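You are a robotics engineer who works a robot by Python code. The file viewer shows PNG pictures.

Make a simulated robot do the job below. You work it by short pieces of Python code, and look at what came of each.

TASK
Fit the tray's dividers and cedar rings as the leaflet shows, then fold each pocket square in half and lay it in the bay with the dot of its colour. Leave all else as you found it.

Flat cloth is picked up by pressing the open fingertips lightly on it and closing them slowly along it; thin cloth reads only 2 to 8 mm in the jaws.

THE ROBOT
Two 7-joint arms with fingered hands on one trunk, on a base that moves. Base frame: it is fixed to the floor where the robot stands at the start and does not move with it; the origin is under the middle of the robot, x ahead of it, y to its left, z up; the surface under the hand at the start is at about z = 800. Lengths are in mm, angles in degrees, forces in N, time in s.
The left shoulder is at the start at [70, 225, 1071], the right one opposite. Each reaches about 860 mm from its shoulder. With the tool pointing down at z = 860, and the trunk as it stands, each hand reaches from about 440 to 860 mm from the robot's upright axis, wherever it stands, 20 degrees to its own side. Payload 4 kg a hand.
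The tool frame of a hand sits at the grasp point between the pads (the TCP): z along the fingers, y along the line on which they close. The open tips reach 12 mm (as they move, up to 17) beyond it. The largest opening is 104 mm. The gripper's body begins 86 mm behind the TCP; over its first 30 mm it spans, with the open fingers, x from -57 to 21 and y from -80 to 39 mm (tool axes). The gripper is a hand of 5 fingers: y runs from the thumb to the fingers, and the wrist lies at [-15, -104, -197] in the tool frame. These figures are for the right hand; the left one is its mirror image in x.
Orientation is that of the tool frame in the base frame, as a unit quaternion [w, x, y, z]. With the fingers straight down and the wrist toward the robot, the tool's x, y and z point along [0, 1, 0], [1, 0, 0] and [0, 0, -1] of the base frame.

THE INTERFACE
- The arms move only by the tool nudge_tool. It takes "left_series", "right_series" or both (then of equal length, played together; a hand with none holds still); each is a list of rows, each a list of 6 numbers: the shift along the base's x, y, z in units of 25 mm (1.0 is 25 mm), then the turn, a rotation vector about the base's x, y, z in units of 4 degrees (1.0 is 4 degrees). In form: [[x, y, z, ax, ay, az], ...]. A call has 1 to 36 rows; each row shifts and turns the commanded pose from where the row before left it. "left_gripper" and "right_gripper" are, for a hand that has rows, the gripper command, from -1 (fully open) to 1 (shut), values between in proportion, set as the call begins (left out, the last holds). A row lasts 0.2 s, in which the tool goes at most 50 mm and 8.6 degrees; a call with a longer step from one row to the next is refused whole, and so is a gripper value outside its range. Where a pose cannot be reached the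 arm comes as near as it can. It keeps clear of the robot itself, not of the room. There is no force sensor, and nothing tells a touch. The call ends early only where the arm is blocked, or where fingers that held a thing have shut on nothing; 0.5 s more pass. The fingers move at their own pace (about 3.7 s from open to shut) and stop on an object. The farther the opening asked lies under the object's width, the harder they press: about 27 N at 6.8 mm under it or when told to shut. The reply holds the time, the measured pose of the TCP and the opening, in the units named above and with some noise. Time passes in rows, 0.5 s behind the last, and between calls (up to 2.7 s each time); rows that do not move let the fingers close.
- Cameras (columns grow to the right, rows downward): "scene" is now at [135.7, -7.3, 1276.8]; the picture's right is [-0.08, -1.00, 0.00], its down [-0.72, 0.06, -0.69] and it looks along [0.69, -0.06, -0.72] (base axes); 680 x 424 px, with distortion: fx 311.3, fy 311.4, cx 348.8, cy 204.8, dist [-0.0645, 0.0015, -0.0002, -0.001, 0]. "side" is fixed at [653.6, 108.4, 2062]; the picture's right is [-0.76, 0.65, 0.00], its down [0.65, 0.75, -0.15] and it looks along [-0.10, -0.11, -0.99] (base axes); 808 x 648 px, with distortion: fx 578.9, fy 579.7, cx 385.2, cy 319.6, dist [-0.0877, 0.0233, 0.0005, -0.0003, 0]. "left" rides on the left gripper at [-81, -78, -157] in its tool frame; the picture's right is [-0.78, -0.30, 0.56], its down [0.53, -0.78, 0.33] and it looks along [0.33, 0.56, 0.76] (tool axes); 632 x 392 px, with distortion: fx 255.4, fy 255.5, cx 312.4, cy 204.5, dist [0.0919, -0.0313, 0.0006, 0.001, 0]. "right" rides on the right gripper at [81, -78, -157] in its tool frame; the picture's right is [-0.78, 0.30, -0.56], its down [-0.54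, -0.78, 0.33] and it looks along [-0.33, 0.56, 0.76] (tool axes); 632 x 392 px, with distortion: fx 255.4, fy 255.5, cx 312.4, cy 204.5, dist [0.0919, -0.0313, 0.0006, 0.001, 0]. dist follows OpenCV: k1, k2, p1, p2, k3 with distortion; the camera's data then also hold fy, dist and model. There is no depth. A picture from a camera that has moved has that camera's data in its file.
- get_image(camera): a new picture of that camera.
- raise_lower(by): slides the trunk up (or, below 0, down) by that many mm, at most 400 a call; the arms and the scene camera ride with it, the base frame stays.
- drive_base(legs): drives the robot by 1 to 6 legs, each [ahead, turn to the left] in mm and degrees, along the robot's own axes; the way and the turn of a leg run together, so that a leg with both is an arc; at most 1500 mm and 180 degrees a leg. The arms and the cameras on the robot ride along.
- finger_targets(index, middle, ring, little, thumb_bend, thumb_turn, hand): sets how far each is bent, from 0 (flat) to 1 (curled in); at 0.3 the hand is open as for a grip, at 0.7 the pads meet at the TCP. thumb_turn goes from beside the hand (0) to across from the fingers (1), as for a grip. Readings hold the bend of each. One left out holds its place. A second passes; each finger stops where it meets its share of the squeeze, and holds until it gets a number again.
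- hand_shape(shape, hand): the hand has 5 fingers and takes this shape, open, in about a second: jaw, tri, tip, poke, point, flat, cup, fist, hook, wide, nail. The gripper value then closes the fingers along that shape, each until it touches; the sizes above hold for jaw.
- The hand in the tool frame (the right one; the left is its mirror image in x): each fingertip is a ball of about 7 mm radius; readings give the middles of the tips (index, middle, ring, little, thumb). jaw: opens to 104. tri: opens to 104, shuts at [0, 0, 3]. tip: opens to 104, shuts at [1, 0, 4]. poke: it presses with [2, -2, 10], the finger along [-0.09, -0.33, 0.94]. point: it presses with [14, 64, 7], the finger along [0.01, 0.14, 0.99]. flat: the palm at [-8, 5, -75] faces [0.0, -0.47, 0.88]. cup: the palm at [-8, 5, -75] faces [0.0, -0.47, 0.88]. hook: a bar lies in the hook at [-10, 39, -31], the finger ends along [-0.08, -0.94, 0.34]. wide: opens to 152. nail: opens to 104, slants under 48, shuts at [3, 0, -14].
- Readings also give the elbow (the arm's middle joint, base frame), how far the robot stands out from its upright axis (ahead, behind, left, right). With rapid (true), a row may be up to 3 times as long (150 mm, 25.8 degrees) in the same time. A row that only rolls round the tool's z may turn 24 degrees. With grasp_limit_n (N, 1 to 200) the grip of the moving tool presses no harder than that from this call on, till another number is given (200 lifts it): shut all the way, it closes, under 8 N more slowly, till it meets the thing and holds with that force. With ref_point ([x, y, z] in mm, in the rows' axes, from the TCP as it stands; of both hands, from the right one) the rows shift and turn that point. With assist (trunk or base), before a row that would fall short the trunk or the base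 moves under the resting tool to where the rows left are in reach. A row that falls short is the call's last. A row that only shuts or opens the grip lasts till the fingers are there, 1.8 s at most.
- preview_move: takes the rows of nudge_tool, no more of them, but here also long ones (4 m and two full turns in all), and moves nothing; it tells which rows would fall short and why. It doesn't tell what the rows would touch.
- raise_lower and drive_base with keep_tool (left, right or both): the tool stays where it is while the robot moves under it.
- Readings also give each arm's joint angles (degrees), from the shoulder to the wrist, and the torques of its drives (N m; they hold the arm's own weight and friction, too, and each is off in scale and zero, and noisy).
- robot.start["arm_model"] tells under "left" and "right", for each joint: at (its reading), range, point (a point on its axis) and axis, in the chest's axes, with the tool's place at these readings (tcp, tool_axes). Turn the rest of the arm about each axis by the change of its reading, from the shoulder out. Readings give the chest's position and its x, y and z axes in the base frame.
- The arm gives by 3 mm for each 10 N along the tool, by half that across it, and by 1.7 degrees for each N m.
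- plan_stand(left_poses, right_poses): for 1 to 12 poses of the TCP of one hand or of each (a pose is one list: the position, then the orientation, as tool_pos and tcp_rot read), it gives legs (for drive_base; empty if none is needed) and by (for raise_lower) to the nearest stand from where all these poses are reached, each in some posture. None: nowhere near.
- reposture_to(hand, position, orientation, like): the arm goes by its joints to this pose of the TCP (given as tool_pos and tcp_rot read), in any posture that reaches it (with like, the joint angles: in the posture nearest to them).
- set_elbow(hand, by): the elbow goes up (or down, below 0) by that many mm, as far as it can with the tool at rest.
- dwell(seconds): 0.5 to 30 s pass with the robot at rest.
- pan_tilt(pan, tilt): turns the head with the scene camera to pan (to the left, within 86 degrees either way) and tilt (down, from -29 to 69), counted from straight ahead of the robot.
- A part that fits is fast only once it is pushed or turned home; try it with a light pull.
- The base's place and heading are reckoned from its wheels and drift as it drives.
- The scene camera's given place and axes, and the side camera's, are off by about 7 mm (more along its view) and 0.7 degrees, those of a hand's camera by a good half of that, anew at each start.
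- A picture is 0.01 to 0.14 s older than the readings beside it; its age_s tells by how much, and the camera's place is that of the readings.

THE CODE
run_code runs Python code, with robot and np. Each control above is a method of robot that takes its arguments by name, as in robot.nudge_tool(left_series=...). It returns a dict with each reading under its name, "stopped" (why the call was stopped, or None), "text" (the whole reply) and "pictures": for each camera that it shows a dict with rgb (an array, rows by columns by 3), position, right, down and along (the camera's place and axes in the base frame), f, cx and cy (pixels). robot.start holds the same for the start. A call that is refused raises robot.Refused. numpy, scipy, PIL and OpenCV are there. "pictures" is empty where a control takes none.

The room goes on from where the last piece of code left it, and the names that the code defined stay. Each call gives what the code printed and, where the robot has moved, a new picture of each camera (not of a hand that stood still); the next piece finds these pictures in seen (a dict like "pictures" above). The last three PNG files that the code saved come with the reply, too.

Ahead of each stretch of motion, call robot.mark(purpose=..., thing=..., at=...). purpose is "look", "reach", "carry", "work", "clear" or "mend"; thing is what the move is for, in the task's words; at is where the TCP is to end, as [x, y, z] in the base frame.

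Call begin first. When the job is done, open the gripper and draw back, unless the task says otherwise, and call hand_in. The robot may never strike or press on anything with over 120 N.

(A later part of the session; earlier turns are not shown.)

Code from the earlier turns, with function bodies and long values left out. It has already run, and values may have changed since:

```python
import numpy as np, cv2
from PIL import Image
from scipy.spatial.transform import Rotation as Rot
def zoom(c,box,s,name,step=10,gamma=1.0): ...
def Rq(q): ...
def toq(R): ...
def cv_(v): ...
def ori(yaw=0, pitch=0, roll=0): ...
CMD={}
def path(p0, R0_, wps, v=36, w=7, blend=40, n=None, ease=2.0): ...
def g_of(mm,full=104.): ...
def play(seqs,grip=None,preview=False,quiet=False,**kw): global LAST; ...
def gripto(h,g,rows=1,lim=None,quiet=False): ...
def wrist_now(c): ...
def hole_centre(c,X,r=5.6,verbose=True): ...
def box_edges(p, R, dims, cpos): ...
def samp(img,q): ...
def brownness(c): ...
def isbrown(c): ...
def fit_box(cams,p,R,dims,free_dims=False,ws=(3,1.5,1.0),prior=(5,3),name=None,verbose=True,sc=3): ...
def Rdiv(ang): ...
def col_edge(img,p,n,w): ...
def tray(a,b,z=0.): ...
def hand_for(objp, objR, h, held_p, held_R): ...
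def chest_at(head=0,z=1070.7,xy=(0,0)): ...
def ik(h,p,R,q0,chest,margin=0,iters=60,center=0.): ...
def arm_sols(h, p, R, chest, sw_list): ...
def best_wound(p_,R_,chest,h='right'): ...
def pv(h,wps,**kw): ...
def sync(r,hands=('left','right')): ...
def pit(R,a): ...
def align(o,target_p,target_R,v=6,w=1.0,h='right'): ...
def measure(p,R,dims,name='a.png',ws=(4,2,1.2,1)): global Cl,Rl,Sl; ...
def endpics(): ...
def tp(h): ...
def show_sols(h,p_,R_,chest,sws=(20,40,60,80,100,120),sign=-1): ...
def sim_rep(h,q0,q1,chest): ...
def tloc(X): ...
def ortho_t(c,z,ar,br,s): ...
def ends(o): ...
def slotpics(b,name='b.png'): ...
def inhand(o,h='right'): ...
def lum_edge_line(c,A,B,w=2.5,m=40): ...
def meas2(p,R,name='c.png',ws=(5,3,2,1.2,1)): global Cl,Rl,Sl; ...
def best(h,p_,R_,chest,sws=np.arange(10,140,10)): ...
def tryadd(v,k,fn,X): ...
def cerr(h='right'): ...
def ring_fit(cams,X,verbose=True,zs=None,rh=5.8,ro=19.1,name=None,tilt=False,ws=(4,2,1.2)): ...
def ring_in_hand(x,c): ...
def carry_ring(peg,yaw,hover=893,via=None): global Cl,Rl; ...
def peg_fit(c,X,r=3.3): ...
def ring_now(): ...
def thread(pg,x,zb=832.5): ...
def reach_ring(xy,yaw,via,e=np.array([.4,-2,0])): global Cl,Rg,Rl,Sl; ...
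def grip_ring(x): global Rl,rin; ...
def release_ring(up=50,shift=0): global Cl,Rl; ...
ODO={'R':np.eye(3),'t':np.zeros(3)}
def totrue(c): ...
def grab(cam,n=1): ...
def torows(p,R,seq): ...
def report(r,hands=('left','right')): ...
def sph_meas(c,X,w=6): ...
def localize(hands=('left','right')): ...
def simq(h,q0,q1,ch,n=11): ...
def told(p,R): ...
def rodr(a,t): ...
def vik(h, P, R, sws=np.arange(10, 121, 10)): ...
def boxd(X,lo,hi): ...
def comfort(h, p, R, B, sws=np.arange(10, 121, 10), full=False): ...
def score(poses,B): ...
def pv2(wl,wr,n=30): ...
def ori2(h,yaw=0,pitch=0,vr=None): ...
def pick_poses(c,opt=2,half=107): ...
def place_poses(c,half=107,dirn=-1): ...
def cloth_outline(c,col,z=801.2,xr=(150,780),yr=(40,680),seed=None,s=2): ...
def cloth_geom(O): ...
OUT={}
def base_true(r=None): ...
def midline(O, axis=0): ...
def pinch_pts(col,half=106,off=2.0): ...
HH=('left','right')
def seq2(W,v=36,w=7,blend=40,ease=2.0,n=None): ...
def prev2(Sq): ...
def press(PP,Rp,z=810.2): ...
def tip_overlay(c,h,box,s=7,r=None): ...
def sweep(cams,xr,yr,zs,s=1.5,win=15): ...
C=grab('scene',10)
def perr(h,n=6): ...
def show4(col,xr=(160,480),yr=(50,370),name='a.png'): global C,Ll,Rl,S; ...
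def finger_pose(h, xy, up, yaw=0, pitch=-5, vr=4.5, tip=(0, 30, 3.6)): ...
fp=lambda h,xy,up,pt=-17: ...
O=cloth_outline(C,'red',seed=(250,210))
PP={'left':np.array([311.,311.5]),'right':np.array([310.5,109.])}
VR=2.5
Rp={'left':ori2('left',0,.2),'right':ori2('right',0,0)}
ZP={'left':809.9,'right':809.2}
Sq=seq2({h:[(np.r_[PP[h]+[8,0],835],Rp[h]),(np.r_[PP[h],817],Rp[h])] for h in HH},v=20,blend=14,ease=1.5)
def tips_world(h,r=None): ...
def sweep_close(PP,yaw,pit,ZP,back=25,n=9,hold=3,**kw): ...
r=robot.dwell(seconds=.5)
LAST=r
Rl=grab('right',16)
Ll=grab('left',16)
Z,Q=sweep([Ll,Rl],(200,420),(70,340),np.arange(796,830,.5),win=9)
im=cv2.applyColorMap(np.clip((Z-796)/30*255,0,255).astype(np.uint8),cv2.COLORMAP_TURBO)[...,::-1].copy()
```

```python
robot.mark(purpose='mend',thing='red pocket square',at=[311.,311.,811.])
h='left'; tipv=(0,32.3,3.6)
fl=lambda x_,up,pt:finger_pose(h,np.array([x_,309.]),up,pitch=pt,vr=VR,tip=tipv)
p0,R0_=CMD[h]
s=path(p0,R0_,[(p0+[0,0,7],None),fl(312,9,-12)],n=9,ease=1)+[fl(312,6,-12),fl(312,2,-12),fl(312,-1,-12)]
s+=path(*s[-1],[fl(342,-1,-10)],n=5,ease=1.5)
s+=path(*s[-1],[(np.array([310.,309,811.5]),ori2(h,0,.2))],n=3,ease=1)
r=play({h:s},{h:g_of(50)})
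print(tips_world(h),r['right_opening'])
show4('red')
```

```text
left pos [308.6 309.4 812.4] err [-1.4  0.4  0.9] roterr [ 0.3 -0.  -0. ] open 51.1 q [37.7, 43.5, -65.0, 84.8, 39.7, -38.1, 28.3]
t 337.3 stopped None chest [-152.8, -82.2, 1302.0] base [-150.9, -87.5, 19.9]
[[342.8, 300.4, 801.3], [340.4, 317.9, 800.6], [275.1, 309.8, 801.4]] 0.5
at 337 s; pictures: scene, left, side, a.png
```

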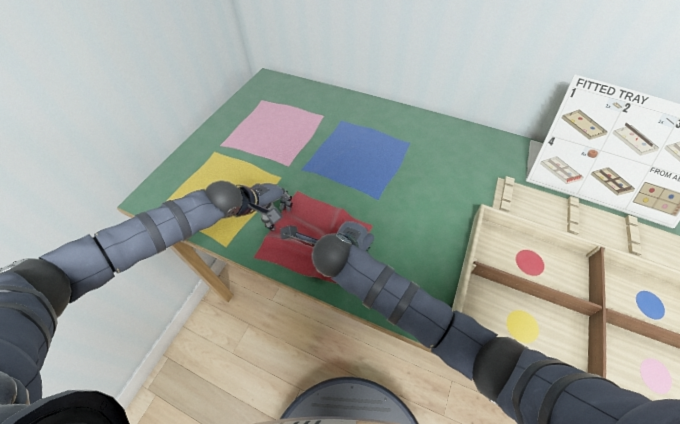

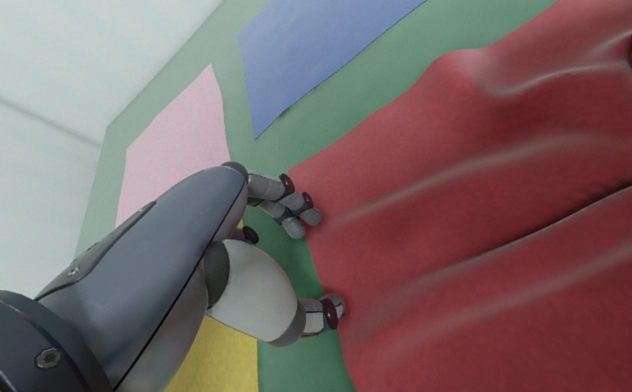

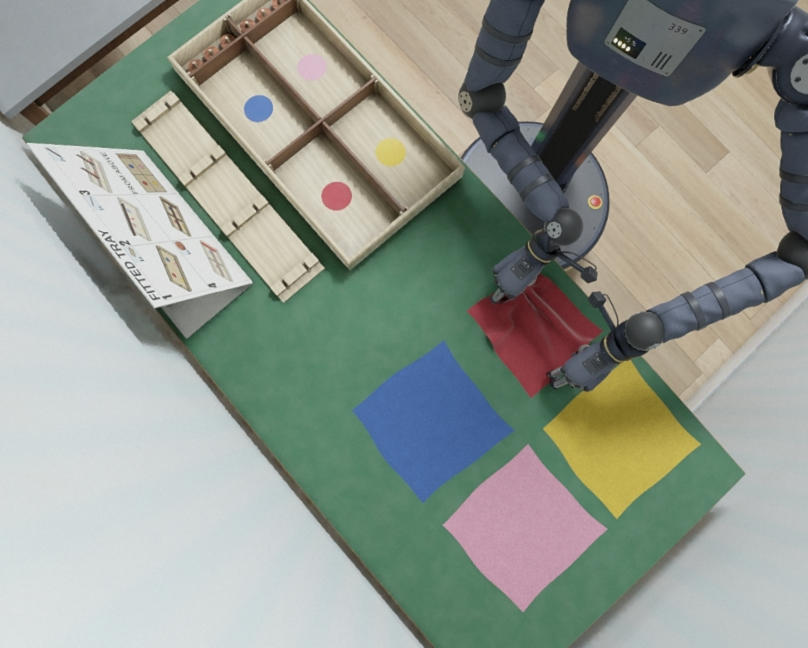

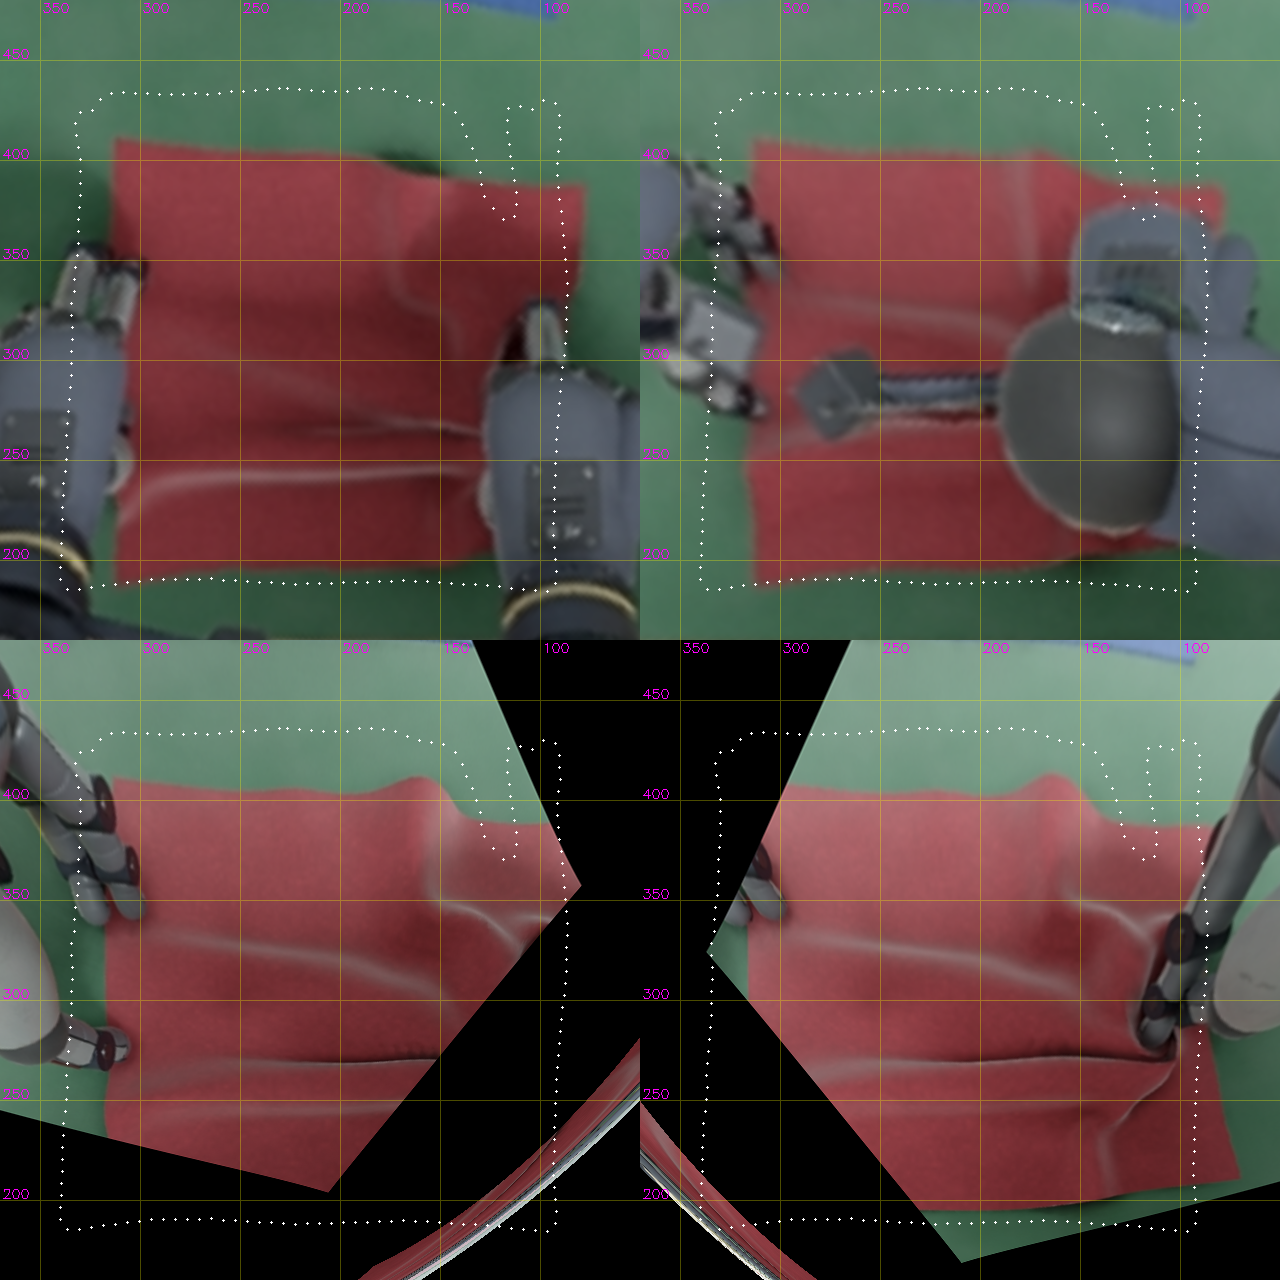

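```python
R1=grab('right',6); L1=grab('left',6)
r=robot.dwell(seconds=1.0); LAST=r
R2=grab('right',6); L2=grab('left',6)
for h in HH: print(h,r[h+'_opening'],tips_world(h),r[h+'_fingertips'],r[h+'_bend'],r[h+'_joint torques'])
Image.fromarray(np.hstack([zoom(R1,(220,150,390,330),5),zoom(R2,(220,150,390,330),5)])).save('a.png')
print(np.abs(R1['rgb'].astype(float)-R2['rgb']).mean(),np.abs(L1['rgb'].astype(float)-L2['rgb']).mean())
```

```text
left 49.9 [[340.3, 299.7, 802.3], [340.4, 317.9, 800.5], [275.1, 309.8, 801.5]] [[-9.6, 31.7, 3.9], [8.7, 31.8, 4.9], [25.1, -7.3, -55.7], [36.3, -7.9, -61.9], [0.5, -33.5, 2.8]] [0.51, 0.51, 0.95, 0.96, 0.51, 1.0] [11.61, 3.15, 5.45, 2.96, -0.47, 0.55, -0.13]
right 0.5 [[281.5, 116.8, 802.9], [306.9, 100.5, 801.8], [292.0, 103.2, 803.2]] [[7.8, -3.2, 1.4], [-8.5, 22.2, 1.6], [-25.2, -4.8, -64.7], [-36.7, -4.8, -70.5], [-5.7, 7.3, -0.9]] [0.72, 0.6, 1.0, 1.0, 0.7, 1.0] [7.38, -4.72, 4.22, 6.16, -0.75, -0.09, 0.0]
2.071925051666236 0.8925597929045036
at 338 s; pictures: scene, side, a.png
```

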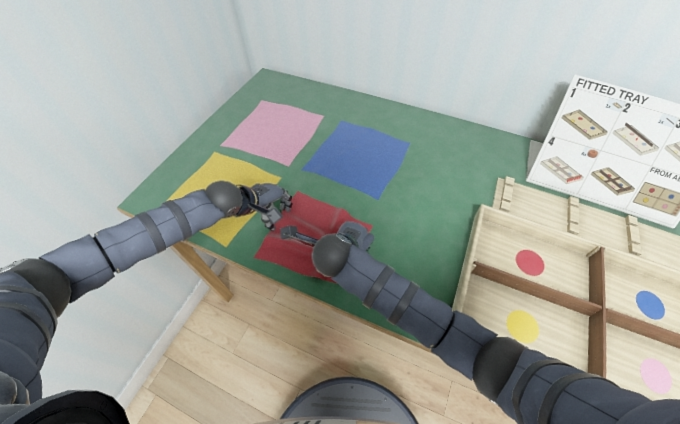

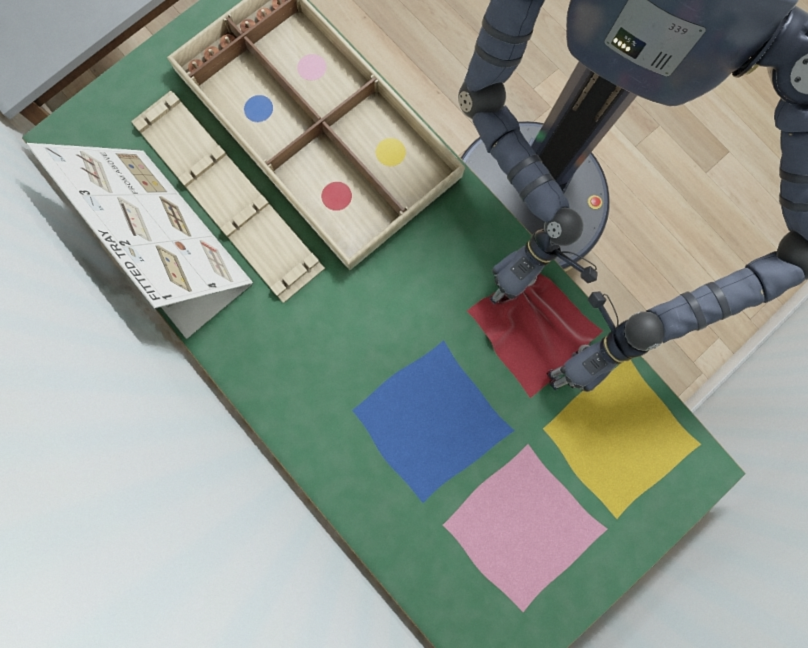

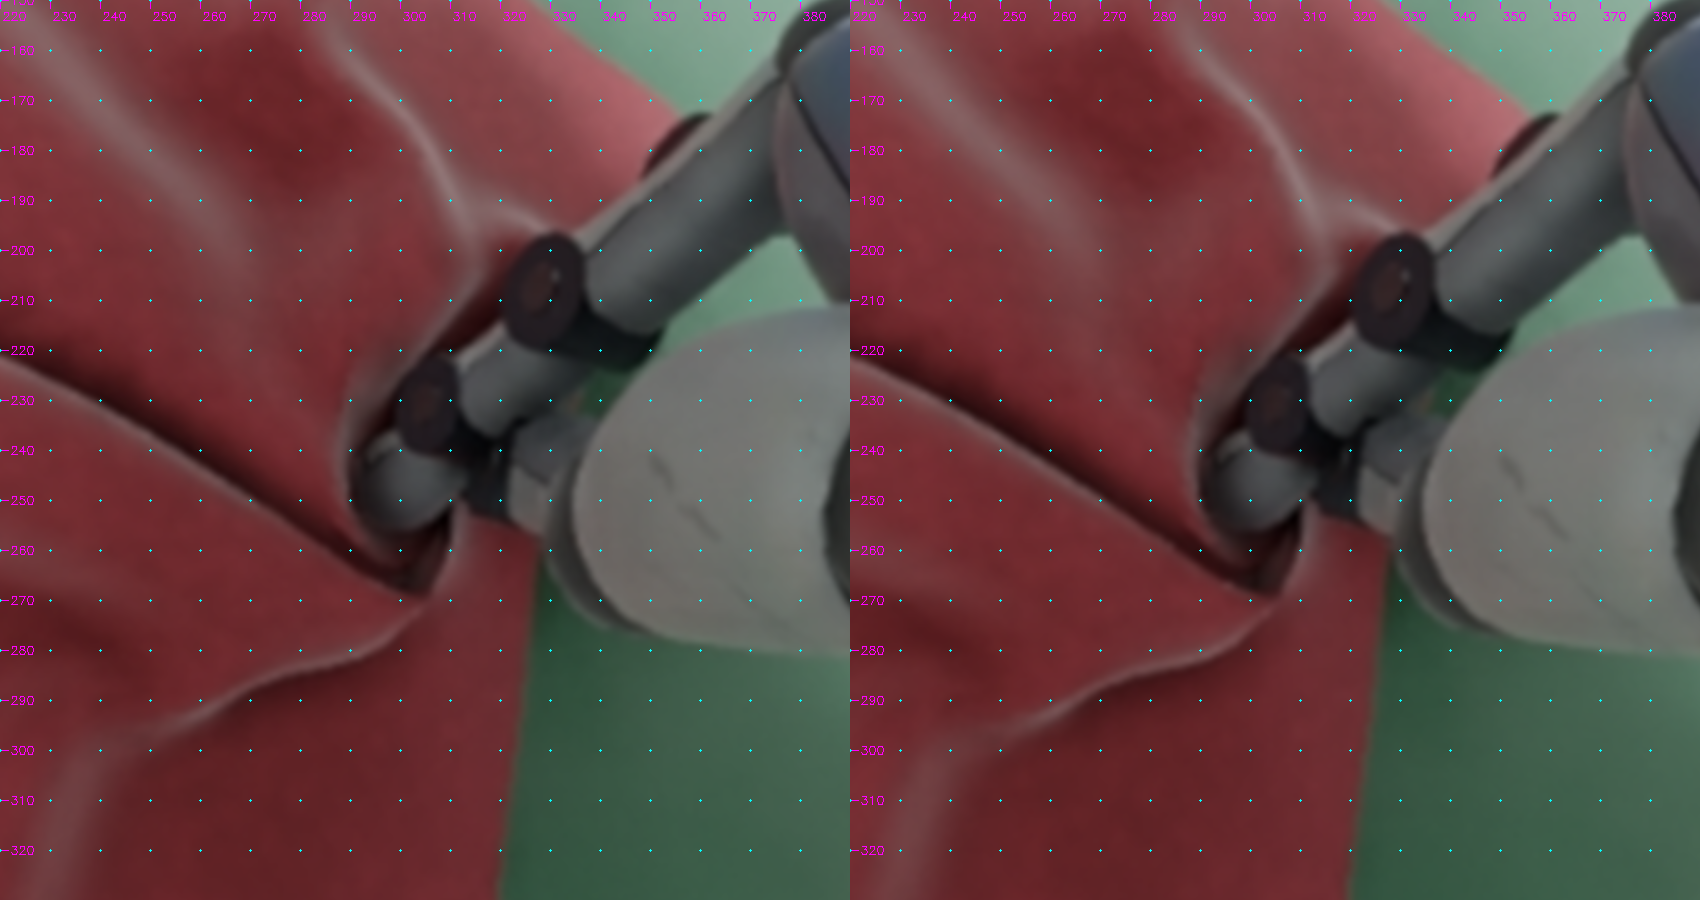

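```python
h='left'; robot.mark(purpose='reach',thing='red pocket square',at=[291.,294.,811.])
p0,R0_=CMD[h]; RL=ori2(h,0,.9,9); PP['left']=np.array([291.,294.])
s=path(p0,R0_,[(p0+[0,0,9],None),(np.r_[PP[h],822],RL),(np.r_[PP[h],815],RL)],n=6,blend=6,ease=1)+path(np.r_[PP[h],815],RL,[(np.r_[PP[h],807.8],RL)],n=3,ease=1)
r=play({h:s},{h:g_of(46)})
print(perr(h,5),tips_world(h),r[h+'_fingertips'],r[h+'_joint torques'])
```

```text
STOPPED stopped in row 3 (left hand): the held thing left the tool; the commanded pose is now the measured one
clock: 339.3
left_tool_pos: [297.9, 302.9, 820.5]
left_tcp_rot: [0.036, 0.705, 0.707, -0.03]
left_opening: 45.3
left_shape: tri
left_bend: [0.53, 0.52, 0.95, 0.96, 0.53, 1.0]
left_fingertips: [[-9.2, 28.4, 4.3], [9.4, 30.3, 4.5], [24.9, -6.4, -54.6], [36.4, -7.9, -61.8], [0.3, -31.4, 2.8]]
left_joint angles: [37.1, 45.5, -64.5, 87.3, 43.0, -37.1, 28.1]
left_joint torques: [12.58, 4.16, 6.01, 3.65, -0.28, 0.8, -0.16]
left_elbow: [-91.9, 415.0, 1112.0]
right_tool_pos: [282.5, 109.1, 810.5]
right_tcp_rot: [-0.017, 0.706, 0.708, 0.014]
right_opening: 0.5
right_shape: tri
right_bend: [0.72, 0.6, 1.
left pos [300.9 302.9 820.5] err [ 9.9  8.9 12.7] roterr [3.6 0.4 0.1] open 45.3 q [37.1, 45.5, -64.5, 87.3, 43.0, -37.1, 28.1]
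t 339.3 stopped stopped in row 3 (left hand): the held thing left the tool; the commanded pose is now the measured one chest [-152.4, -81.7, 1302.0] base [-150.9, -87.5, 19.9]
(array([ 9.9 ,  8.81, 13.02]), array([3.67, 0.31, 0.1 ])) [[329.3, 293.3, 810.6], [331.2, 311.8, 808.7], [269.5, 302.9, 809.4]] [[-9.2, 28.4, 4.3], [9.4, 30.3, 4.5], [24.9, -6.4, -54.6], [36.4, -7.9, -61.8], [0.3, -31.4, 2.8]] [12.58, 4.16, 6.01, 3.65, -0.28, 0.8, -0.16]
at 339 s; pictures: scene, left, side
```

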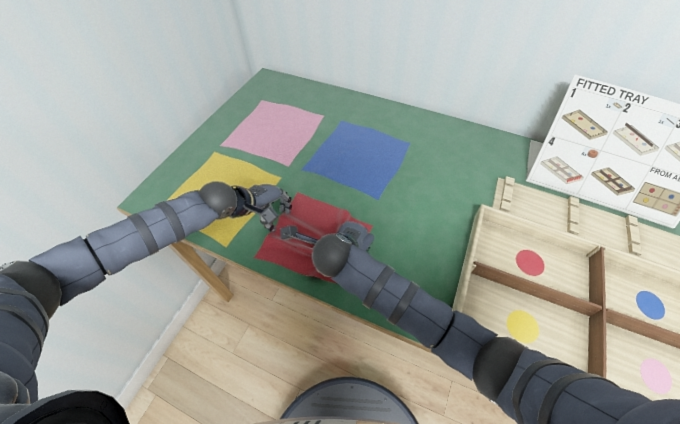

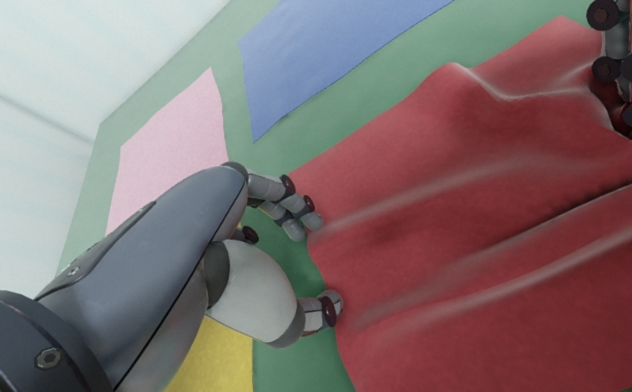

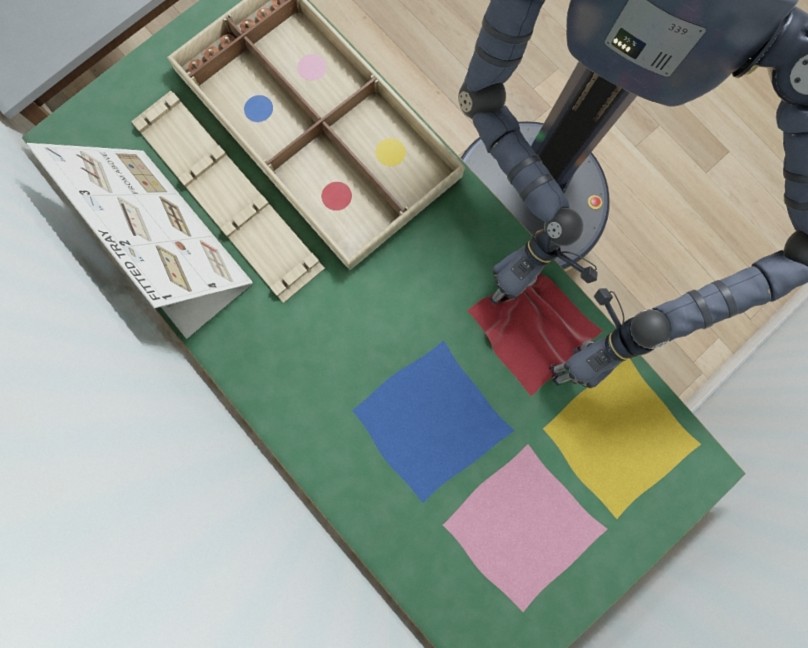

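```python
sync(None); h='left'; p0,R0_=CMD[h]
s=path(p0,R0_,[(np.r_[PP[h],820],RL),(np.r_[PP[h],815],RL)],n=3,blend=6,ease=1)+path(np.r_[PP[h],815],RL,[(np.r_[PP[h],807.8],RL)],n=3,ease=1)
r=play({h:s})
print(perr(h,5),tips_world(h),r[h+'_fingertips'],r[h+'_joint torques'])
show4('red')
```

```text
left pos [292.4 294.6 812.6] err [1.4 0.6 4.8] roterr [ 0.2 -0.3  0.1] open 46.2 q [35.3, 46.1, -64.4, 86.9, 46.3, -33.3, 26.8]
t 341.0 stopped None chest [-153.0, -82.4, 1302.1] base [-150.9, -87.5, 19.9]
(array([1.54, 0.44, 5.03]), array([ 0.16, -0.38,  0.18])) [[320.9, 284.9, 803.7], [321.2, 302.7, 801.4], [261.1, 294.4, 801.1]] [[-9.2, 28.4, 4.3], [8.8, 28.7, 3.8], [24.9, -6.4, -54.6], [36.4, -7.9, -61.8], [0.3, -31.4, 2.8]] [7.79, 2.79, 2.55, 2.22, -0.03, -0.18, -0.2]
at 341 s; pictures: scene, left, side, a.png
```

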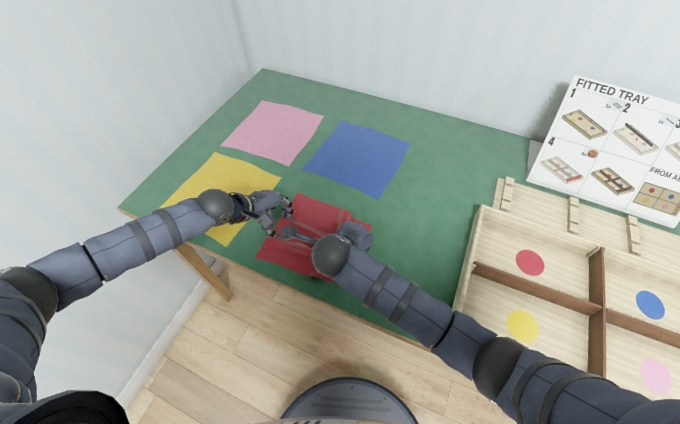

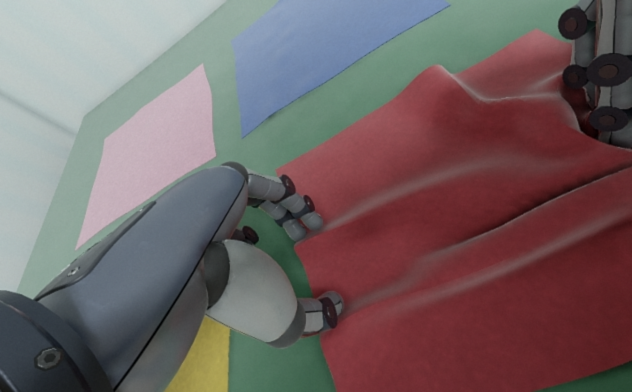

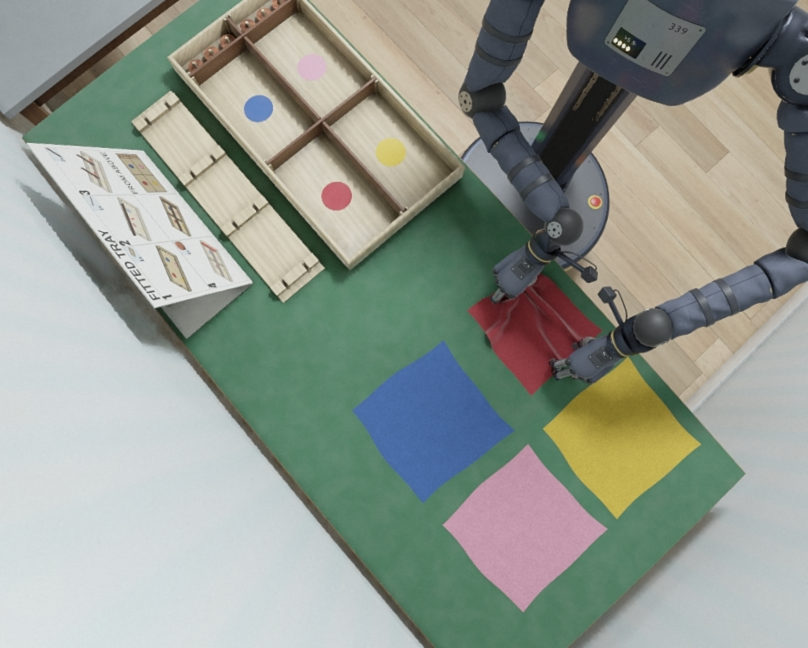

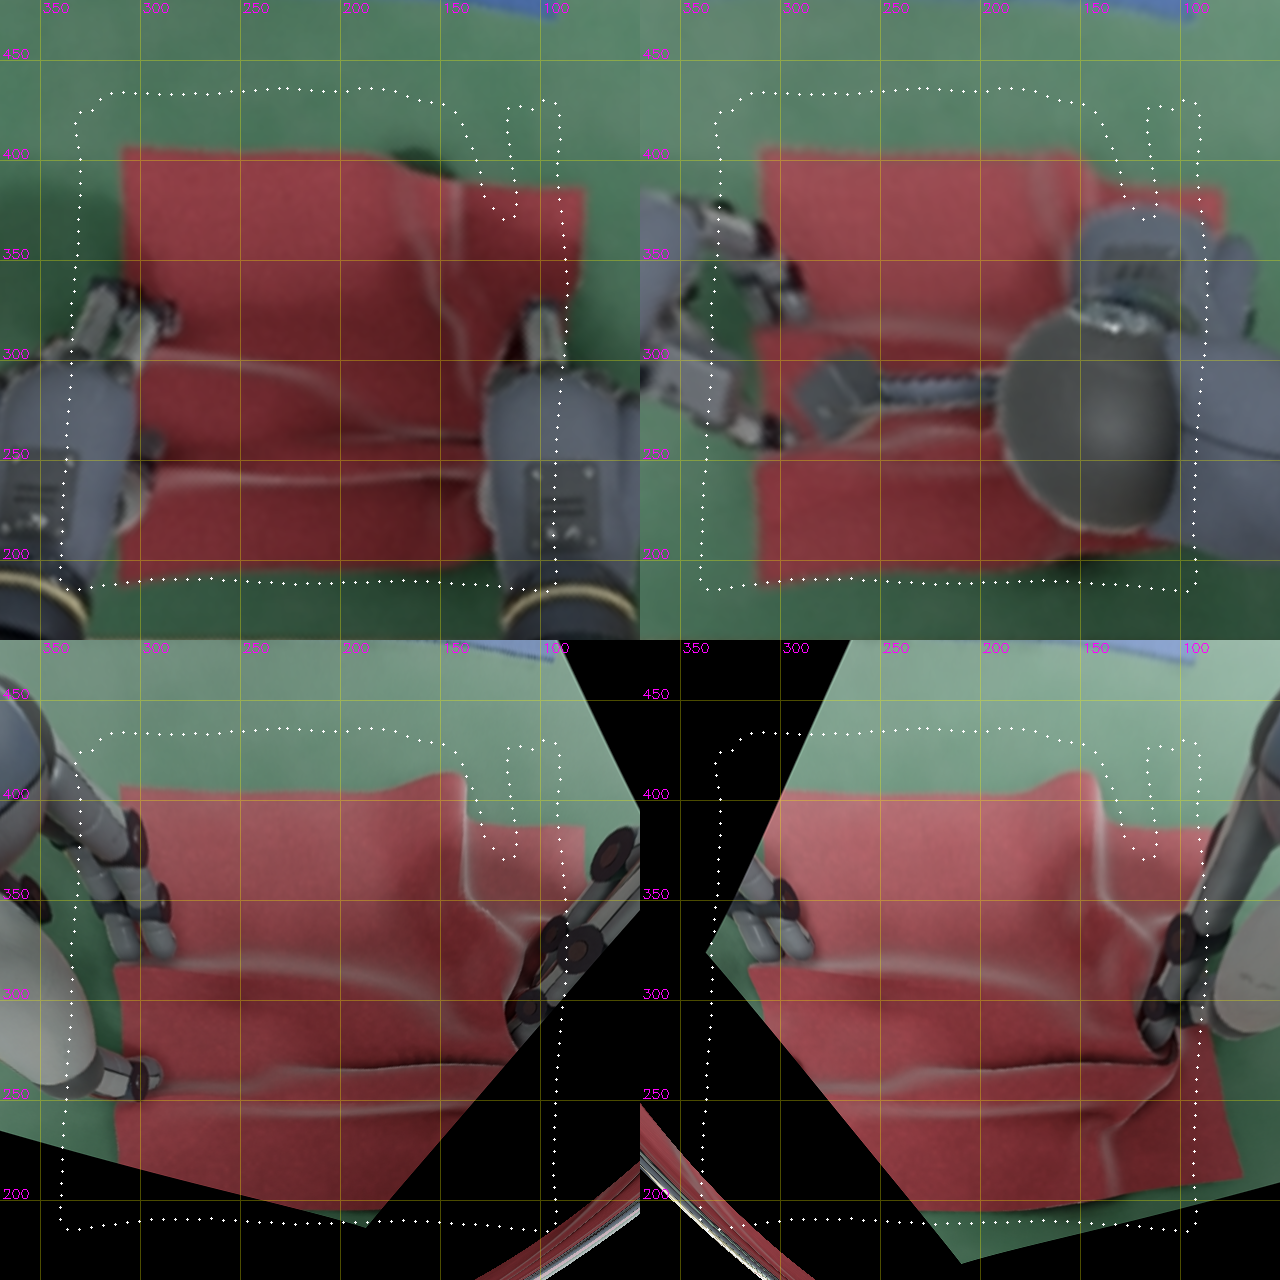

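```python
robot.mark(purpose='work',thing='red pocket square',at=[291.,294.,811.])
h='left'
r=play({h:[(np.r_[PP[h],808.4],RL)]*16},{h:1})
print(tips_world(h),r[h+'_fingertips'])
show4('red')
r=robot.dwell(seconds=.5); LAST=r; print(r[h+'_opening'],tips_world(h),r[h+'_fingertips'])
Ll=grab('left',6);Rl=grab('right',6)
Image.fromarray(np.hstack([zoom(Ll,(250,170,400,320),5),zoom(Rl,(230,170,380,320),5)])).save('b.png')
```

```text
left pos [294.8 294.3 813.7] err [3.8 0.3 5.3] roterr [ 0.1 -0.5  0. ] open 0.0 q [35.4, 46.1, -64.4, 86.8, 46.5, -33.1, 26.7]
t 347.5 stopped None chest [-152.3, -82.5, 1302.0] base [-150.9, -87.5, 19.9]
[[289.6, 286.8, 806.4], [294.8, 303.1, 801.9], [286.7, 295.7, 805.5]] [[-7.3, -5.3, 1.6], [9.5, -0.2, 3.7], [25.0, -5.1, -64.6], [36.7, -6.1, -69.8], [1.4, -8.1, -0.2]]
0.0 [[289.6, 286.9, 806.4], [294.8, 303.2, 801.9], [286.4, 295.6, 804.9]] [[-7.3, -5.3, 1.6], [9.5, -0.2, 3.7], [25.0, -5.1, -64.6], [36.7, -6.1, -69.8], [1.3, -8.5, 0.4]]
at 348 s; pictures: scene, left, side, a.png, b.png
```

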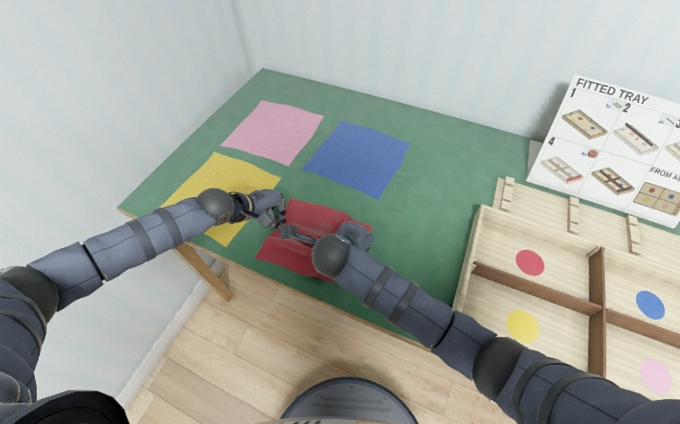

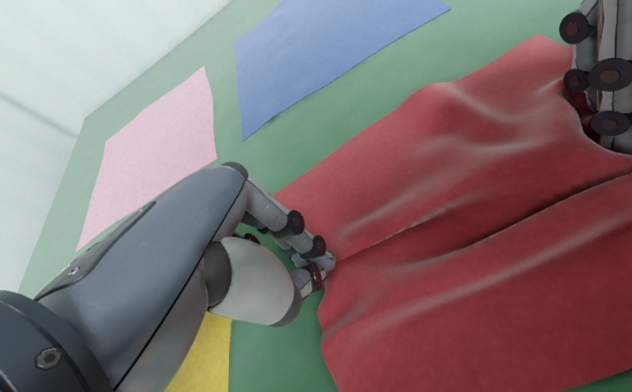

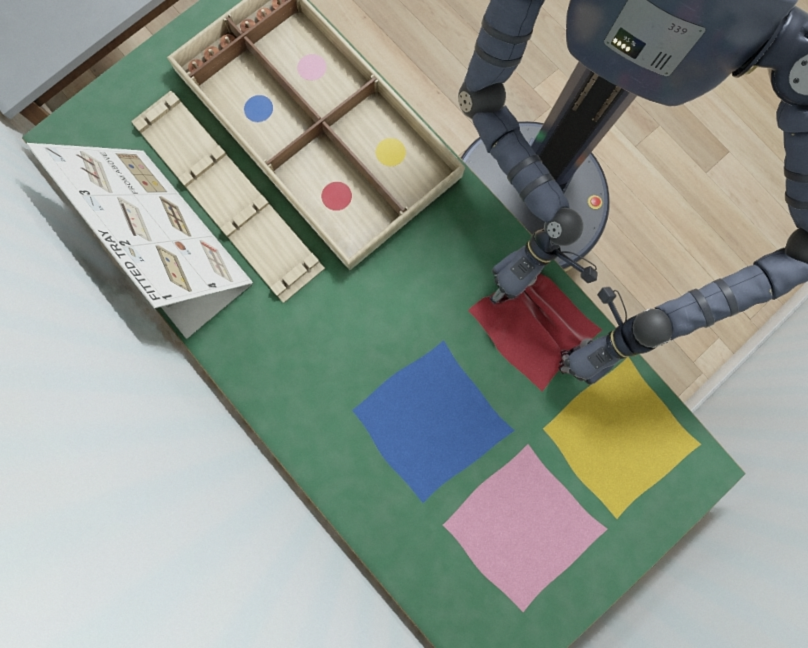

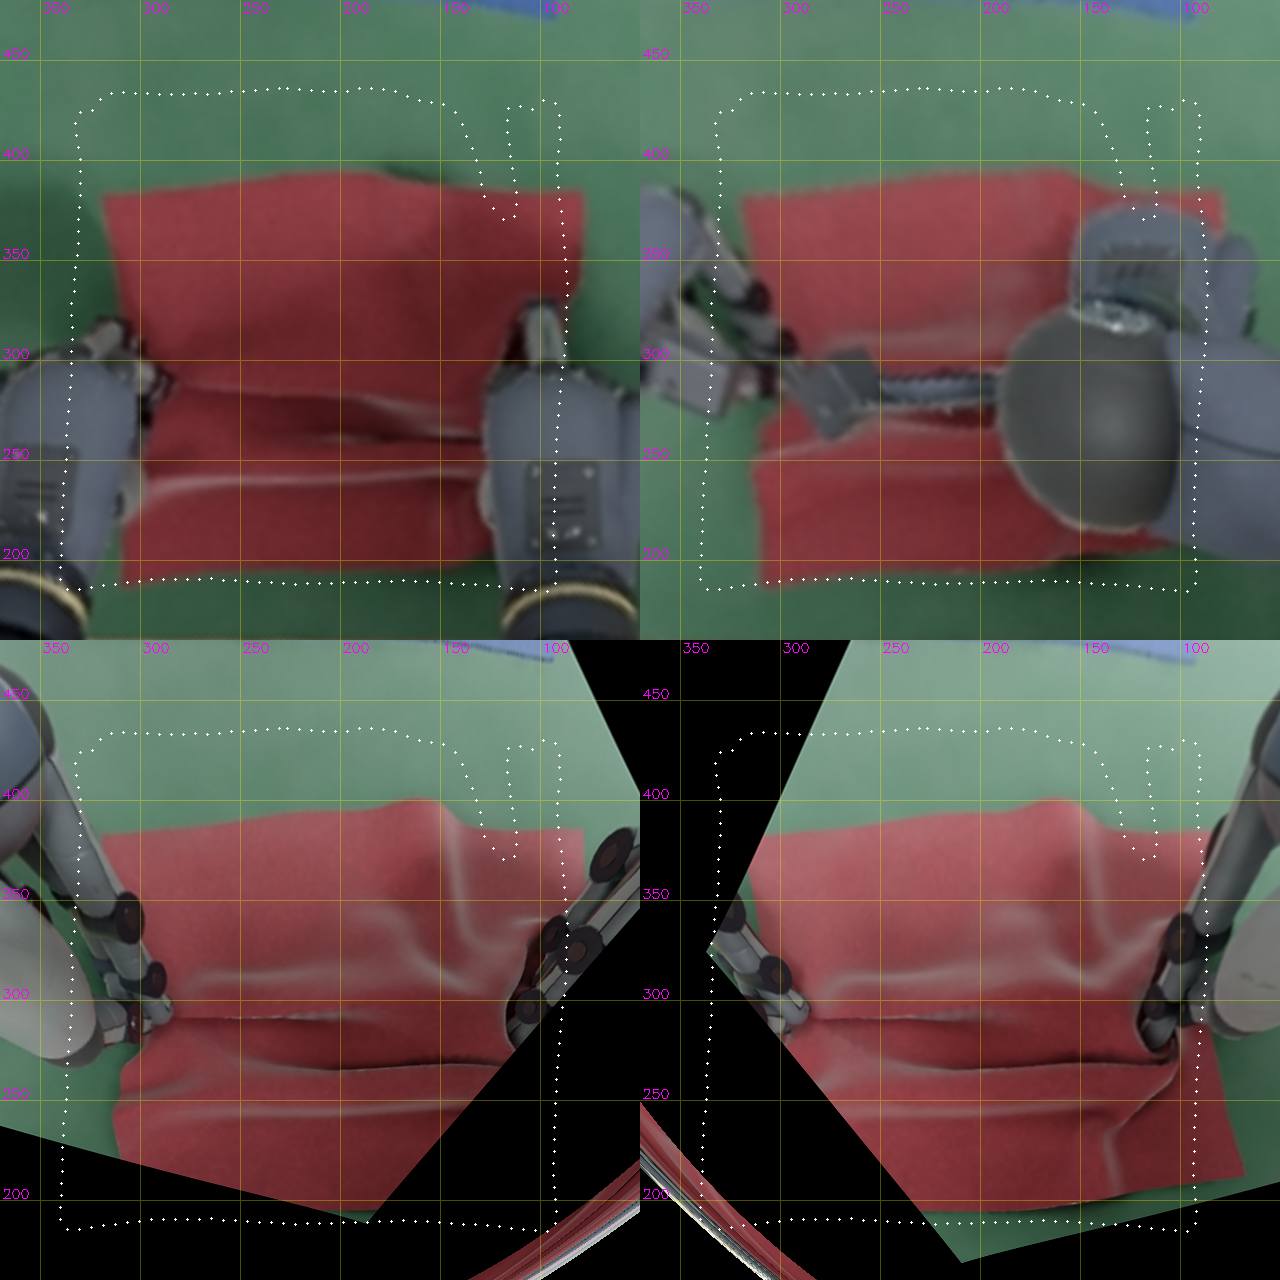

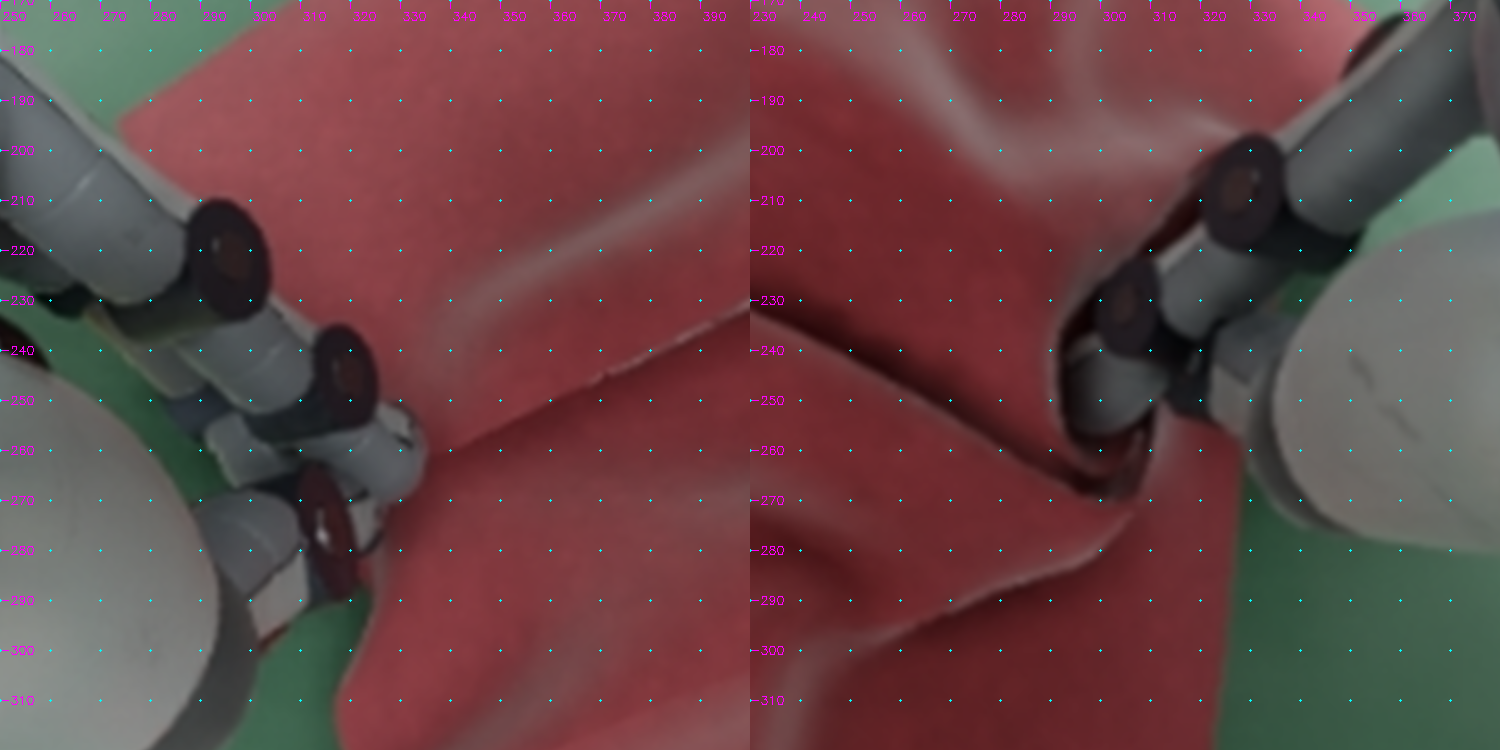

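```python
robot.mark(purpose='work',thing='red pocket square',at=[286.,109.,990.])
W={'left':[(np.array([292,295,820.]),RL),(np.array([290,301,850.]),ori2('left',0,0,6))],'right':[(np.r_[CMD['right'][0][:2],820],None),(np.array([287,108,850.]),ori2('right',0,0,3))]}
r=play(seq2(W,v=7,ease=1.5,blend=6))
for h in HH: print(h,r[h+'_fingertips'])
show4('red')
Image.fromarray(np.hstack([zoom(Ll,(250,170,400,320),5),zoom(Rl,(230,170,380,320),5)])).save('b.png')
```

```text
left pos [290.  301.3 849.7] err [-0.   0.3 -0.3] roterr [-0.1  0.1  0.1] open 0.0 q [37.5, 49.0, -63.0, 93.6, 44.7, -41.1, 29.5]
right pos [286.8 108.5 850. ] err [-0.2  0.5  0. ] roterr [-0.   0.1 -0. ] open 0.5 q [22.6, 1.8, -57.5, 91.5, -15.3, -90.8, 76.0]
t 350.0 stopped None chest [-151.8, -81.5, 1302.0] base [-150.9, -87.5, 19.9]
left [[-7.7, -2.8, 2.2], [9.3, -1.3, 4.3], [25.2, -3.7, -66.1], [36.8, -4.8, -70.8], [1.1, -7.5, 1.3]]
right [[7.4, -5.2, 1.9], [-8.5, 22.2, 1.6], [-25.2, -4.8, -64.7], [-36.7, -4.8, -70.5], [-4.9, 8.3, -1.0]]
at 350 s; pictures: scene, right, left, side, a.png, b.png
```

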